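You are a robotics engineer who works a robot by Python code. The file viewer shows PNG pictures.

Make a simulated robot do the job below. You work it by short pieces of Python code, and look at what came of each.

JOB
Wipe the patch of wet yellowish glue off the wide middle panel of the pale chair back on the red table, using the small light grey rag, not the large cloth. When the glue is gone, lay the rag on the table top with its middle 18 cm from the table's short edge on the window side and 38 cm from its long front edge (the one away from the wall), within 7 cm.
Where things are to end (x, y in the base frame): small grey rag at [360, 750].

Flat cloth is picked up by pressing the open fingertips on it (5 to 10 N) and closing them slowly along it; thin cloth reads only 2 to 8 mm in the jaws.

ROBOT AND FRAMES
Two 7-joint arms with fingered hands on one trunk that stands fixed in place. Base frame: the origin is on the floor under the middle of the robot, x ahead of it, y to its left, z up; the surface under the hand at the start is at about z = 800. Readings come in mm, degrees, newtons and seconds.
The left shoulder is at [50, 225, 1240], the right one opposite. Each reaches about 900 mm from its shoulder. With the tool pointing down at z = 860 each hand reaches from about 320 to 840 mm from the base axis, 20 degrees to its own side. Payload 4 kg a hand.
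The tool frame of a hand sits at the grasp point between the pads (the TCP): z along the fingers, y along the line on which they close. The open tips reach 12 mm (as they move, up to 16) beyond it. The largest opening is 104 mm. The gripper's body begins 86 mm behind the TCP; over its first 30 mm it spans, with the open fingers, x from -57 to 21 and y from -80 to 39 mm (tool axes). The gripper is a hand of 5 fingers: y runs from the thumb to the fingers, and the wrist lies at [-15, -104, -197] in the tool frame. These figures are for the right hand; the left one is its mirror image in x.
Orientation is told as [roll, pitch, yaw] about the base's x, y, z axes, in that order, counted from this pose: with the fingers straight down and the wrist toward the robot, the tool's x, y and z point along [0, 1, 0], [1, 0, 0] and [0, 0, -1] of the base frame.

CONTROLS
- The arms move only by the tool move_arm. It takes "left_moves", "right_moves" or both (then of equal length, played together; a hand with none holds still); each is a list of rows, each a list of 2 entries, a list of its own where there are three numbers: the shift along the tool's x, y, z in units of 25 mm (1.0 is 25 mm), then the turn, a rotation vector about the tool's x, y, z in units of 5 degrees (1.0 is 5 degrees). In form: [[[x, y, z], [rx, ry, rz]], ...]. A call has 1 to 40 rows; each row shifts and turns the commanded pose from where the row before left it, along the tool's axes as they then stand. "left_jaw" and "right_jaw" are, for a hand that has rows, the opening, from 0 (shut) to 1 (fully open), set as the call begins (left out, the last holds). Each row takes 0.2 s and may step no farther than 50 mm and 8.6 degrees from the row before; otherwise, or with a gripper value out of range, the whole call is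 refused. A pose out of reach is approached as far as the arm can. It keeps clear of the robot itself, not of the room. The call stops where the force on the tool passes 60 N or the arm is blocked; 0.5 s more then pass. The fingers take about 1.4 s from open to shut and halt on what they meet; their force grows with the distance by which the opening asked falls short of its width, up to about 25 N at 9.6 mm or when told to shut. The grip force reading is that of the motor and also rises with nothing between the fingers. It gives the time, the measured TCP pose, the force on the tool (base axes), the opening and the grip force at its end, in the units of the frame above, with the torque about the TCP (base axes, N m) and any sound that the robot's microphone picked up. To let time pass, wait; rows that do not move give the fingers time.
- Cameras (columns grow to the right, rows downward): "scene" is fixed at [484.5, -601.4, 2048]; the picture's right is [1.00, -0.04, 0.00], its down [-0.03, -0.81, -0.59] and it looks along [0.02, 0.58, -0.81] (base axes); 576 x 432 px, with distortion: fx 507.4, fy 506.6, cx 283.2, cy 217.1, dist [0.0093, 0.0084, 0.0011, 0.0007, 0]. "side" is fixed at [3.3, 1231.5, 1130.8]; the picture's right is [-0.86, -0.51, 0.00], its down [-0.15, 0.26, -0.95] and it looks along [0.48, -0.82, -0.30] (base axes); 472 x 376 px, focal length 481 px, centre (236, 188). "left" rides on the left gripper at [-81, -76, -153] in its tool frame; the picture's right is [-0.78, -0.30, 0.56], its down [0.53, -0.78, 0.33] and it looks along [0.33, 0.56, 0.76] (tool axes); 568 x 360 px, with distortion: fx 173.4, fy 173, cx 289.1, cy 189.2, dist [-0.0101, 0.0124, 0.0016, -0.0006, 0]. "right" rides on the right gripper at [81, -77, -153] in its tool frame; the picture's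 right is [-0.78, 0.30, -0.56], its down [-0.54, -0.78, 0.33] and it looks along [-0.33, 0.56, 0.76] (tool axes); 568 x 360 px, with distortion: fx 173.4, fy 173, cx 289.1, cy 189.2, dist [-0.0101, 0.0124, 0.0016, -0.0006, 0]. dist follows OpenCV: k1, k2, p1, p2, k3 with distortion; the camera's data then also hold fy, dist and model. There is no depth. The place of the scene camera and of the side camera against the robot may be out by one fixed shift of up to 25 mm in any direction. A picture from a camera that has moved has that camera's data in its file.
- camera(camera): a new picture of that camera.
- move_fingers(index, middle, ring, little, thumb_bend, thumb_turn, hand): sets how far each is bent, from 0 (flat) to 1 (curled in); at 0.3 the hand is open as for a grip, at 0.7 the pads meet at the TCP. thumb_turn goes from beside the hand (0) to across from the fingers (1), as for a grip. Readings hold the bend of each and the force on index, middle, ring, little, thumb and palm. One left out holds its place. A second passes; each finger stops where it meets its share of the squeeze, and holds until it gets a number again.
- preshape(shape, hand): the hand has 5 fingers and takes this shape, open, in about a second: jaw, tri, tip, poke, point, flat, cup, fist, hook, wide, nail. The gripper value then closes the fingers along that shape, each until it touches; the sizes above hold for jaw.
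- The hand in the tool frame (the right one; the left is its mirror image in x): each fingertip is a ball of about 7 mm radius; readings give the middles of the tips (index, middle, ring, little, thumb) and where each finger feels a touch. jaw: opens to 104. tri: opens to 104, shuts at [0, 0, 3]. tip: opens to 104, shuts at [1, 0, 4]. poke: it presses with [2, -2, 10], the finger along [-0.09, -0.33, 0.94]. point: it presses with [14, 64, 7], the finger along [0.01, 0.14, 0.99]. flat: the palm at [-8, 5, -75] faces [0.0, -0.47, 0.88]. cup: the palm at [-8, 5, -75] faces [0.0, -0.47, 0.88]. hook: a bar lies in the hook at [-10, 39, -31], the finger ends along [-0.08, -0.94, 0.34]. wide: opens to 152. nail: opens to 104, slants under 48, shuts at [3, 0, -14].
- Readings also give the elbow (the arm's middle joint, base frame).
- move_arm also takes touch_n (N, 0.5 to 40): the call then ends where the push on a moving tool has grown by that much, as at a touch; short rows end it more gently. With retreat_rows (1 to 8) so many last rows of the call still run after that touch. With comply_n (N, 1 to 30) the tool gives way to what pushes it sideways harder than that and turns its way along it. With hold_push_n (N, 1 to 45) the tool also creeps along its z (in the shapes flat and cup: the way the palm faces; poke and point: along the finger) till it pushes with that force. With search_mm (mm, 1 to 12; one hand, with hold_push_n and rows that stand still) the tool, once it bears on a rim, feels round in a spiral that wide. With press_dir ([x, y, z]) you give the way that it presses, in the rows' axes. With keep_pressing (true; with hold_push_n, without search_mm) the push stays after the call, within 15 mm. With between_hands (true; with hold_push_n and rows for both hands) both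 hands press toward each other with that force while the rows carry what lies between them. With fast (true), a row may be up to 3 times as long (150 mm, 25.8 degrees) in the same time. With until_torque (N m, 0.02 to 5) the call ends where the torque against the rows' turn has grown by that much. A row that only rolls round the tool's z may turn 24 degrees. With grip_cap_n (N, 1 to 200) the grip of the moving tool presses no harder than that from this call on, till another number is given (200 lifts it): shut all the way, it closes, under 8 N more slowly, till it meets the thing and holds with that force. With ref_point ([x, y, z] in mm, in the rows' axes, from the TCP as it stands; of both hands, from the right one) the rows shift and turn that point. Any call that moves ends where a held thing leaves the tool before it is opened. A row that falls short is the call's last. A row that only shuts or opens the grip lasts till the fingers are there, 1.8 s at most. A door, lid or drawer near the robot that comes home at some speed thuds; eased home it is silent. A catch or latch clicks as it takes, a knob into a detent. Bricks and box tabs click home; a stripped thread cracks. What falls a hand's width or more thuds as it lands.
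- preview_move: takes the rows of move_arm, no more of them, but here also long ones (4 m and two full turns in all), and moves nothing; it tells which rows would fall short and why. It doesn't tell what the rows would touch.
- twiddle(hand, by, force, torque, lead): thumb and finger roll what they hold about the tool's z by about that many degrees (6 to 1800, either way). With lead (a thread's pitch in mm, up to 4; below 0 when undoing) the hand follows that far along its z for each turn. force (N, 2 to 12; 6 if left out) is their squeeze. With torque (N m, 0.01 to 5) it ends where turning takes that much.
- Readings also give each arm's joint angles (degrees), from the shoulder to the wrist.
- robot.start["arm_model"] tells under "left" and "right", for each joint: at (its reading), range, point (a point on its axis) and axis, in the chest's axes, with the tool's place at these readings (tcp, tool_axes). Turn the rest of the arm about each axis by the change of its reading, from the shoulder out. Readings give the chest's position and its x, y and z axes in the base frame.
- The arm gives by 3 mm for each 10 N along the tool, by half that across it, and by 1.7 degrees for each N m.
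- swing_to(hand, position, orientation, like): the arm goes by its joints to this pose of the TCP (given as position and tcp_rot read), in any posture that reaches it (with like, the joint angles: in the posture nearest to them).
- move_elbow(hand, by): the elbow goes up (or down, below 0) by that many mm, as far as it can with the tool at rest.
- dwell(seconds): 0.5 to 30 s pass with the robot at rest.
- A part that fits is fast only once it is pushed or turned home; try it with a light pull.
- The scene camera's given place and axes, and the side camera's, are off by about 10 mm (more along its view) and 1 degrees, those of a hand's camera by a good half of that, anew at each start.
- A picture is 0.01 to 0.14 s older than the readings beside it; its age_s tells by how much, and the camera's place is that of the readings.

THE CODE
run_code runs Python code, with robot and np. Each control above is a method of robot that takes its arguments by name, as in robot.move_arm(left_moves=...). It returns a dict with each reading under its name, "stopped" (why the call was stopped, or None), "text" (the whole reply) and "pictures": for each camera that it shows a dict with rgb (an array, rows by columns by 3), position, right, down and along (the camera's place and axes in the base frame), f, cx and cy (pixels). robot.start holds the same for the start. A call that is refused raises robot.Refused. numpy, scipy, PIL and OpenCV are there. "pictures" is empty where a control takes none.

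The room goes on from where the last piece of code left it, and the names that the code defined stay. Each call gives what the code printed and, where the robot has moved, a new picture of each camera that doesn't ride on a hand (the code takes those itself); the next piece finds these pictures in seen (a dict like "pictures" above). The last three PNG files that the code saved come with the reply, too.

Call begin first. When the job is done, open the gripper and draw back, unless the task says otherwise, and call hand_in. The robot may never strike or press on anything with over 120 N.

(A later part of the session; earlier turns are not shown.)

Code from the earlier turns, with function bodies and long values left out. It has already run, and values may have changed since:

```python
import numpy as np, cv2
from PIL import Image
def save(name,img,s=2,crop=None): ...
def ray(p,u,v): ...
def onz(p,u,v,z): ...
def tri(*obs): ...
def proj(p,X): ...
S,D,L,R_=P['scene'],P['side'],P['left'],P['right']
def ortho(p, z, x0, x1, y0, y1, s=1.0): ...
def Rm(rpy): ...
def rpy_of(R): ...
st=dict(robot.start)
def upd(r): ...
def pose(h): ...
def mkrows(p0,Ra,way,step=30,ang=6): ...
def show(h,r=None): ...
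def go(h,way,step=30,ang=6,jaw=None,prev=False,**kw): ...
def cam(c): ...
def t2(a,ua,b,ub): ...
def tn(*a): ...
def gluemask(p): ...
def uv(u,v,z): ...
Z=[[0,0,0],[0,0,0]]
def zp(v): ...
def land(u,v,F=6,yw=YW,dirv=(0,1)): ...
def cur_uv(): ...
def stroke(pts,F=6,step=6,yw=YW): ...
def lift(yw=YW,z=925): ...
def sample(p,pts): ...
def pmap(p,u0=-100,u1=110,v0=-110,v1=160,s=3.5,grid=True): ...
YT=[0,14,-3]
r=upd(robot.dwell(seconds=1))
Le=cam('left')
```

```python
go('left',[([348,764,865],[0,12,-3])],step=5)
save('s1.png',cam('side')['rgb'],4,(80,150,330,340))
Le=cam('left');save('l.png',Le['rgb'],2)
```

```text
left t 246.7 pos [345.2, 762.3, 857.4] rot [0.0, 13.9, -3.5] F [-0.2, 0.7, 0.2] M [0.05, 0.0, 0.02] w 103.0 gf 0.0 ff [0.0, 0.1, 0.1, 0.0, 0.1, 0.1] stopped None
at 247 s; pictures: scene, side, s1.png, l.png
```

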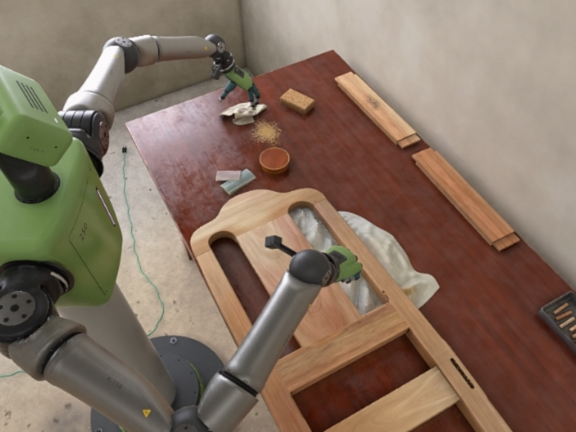

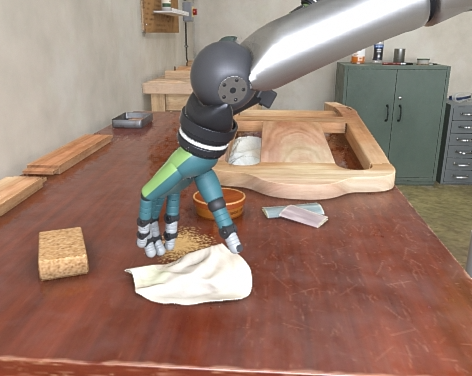

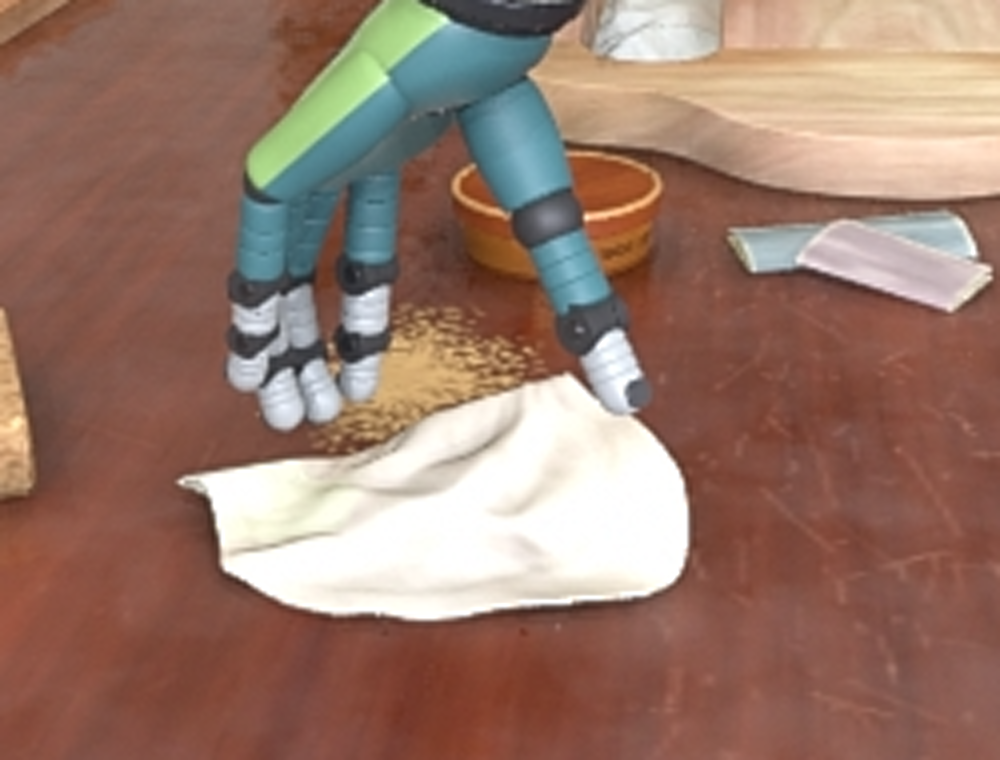

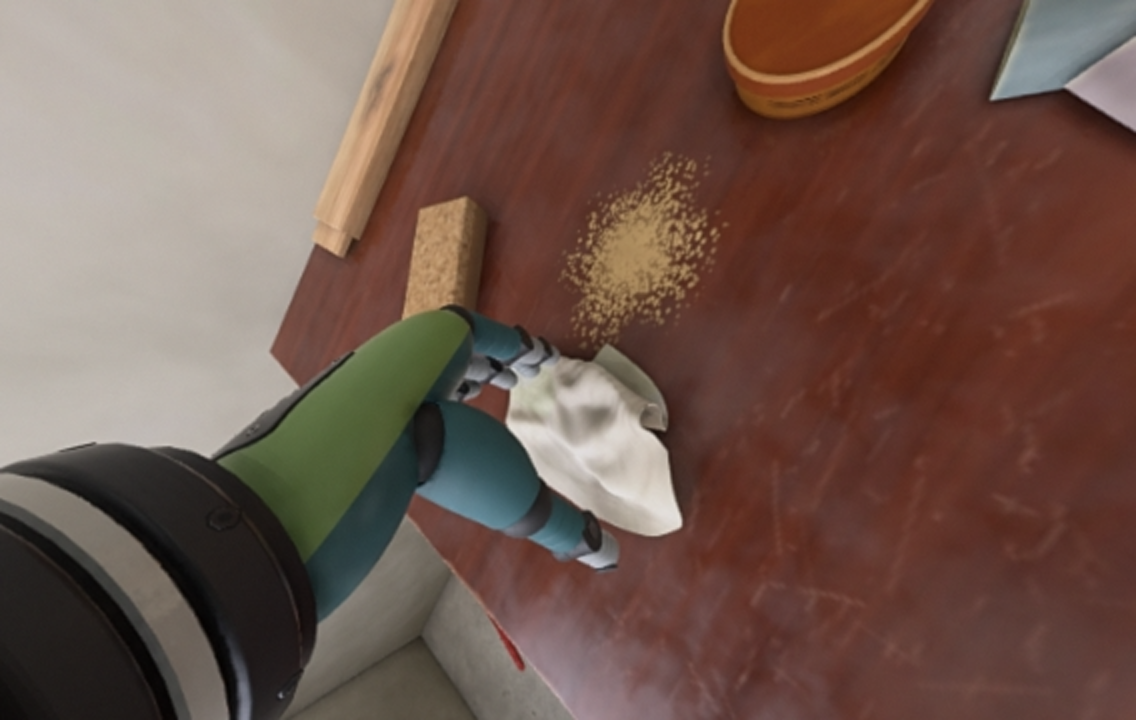

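```python
go('left',[([335,750,960],[0,5,10]),([300,690,1030],[0,0,30])],step=15,ang=3)
upd(robot.preshape(shape='jaw',hand='right'))
go('right',[([560,-200,1090],[0,0,27])],step=20,ang=4)
upd(robot.dwell(seconds=2))
Lf=cam('left');Sf=cam('scene')
o=ortho(Lf,808,150,600,550,950,2);o2=ortho(Sf,808,150,600,550,950,2)
Image.fromarray(np.hstack([o,o2])).save('o1.png')
Image.fromarray(np.hstack([cv2.resize(S['rgb'],None,fx=1.6,fy=1.6,interpolation=cv2.INTER_CUBIC),cv2.resize(Sf['rgb'],None,fx=1.6,fy=1.6,interpolation=cv2.INTER_CUBIC)])).save('cmp.png')
for im in (o,o2):
    h=cv2.cvtColor(im,cv2.COLOR_RGB2HSV);m=((h[...,1]<55)&(h[...,2]>135)).astype(np.uint8)
    m=cv2.morphologyEx(m,cv2.MORPH_CLOSE,np.ones((9,9),np.uint8))
    n,lab,stt,cen=cv2.connectedComponentsWithStats(m)
    for i in range(1,n):
        if stt[i,4]>8000: print('area',stt[i,4]/4,'x',600-cen[i,1]/2,'y',950-cen[i,0]/2)
```

```text
left t 250.0 pos [300.0, 689.3, 1028.6] rot [-0.2, 0.0, 30.2] F [-0.2, -0.1, 0.5] M [-0.04, 0.0, 0.01] w 103.0 gf 0.1 ff [0.0, 0.0, 0.1, 0.0, 0.1, 0.0] stopped None
right t 253.2 pos [559.1, -200.0, 1087.2] rot [-0.2, 0.0, 26.9] F [-0.2, -0.5, -1.0] M [0.03, 0.0, 0.0] w 103.0 gf 0.0 ff [0.0, 0.1, 0.1, 0.1, 0.1, 0.1] stopped None
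area 10508.5 x 364.46377932150165 y 791.7951420278822
area 4734.75 x 179.75587412218175 y 900.3827287607583
area 55943.5 x 256.7895130801612 y 717.5032130631798
at 255 s; pictures: scene, side, o1.png, cmp.png
```

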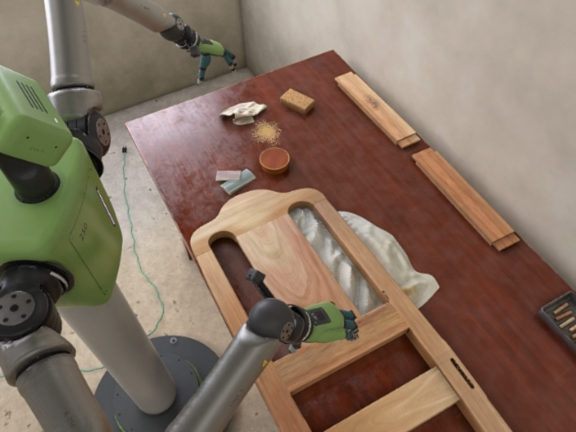

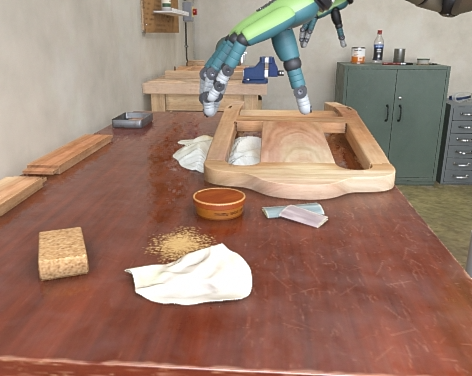

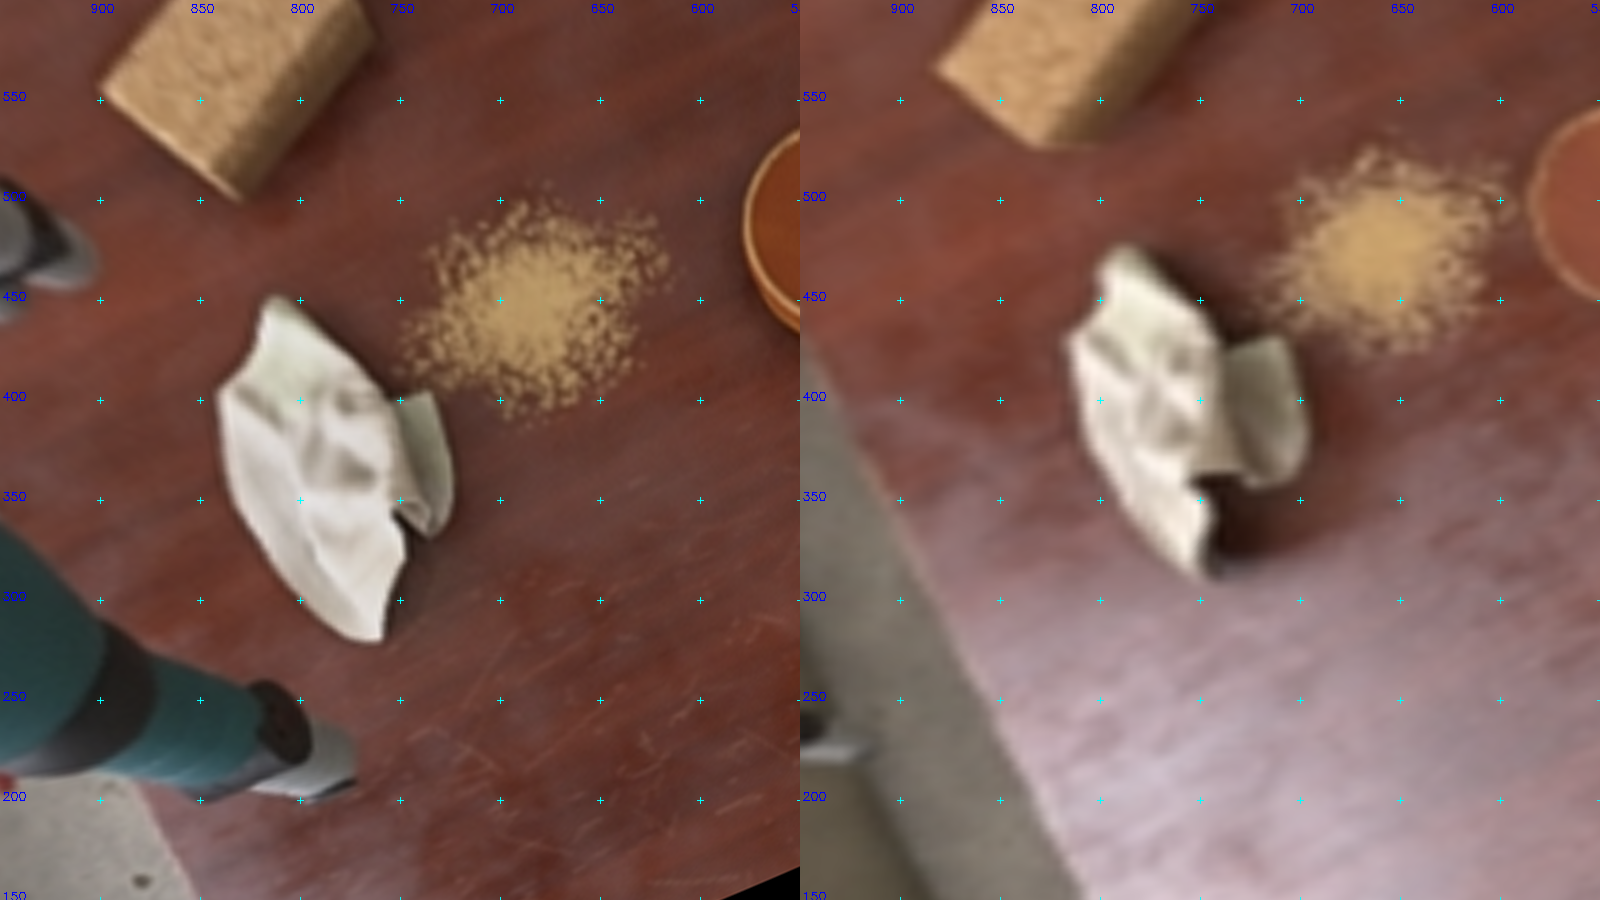

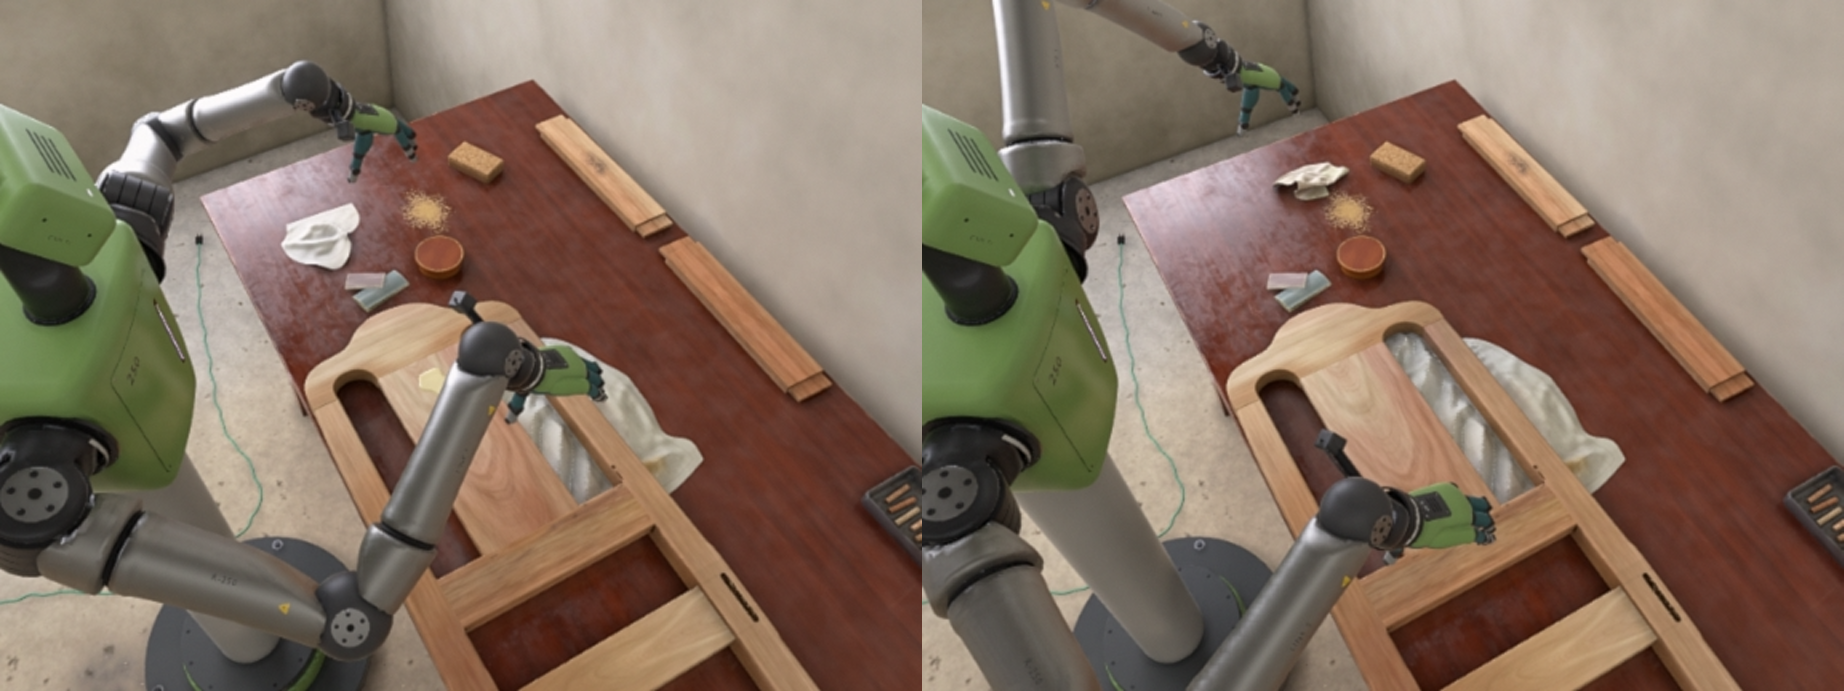

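Request:
hand_in()

```text
Handed in.
```

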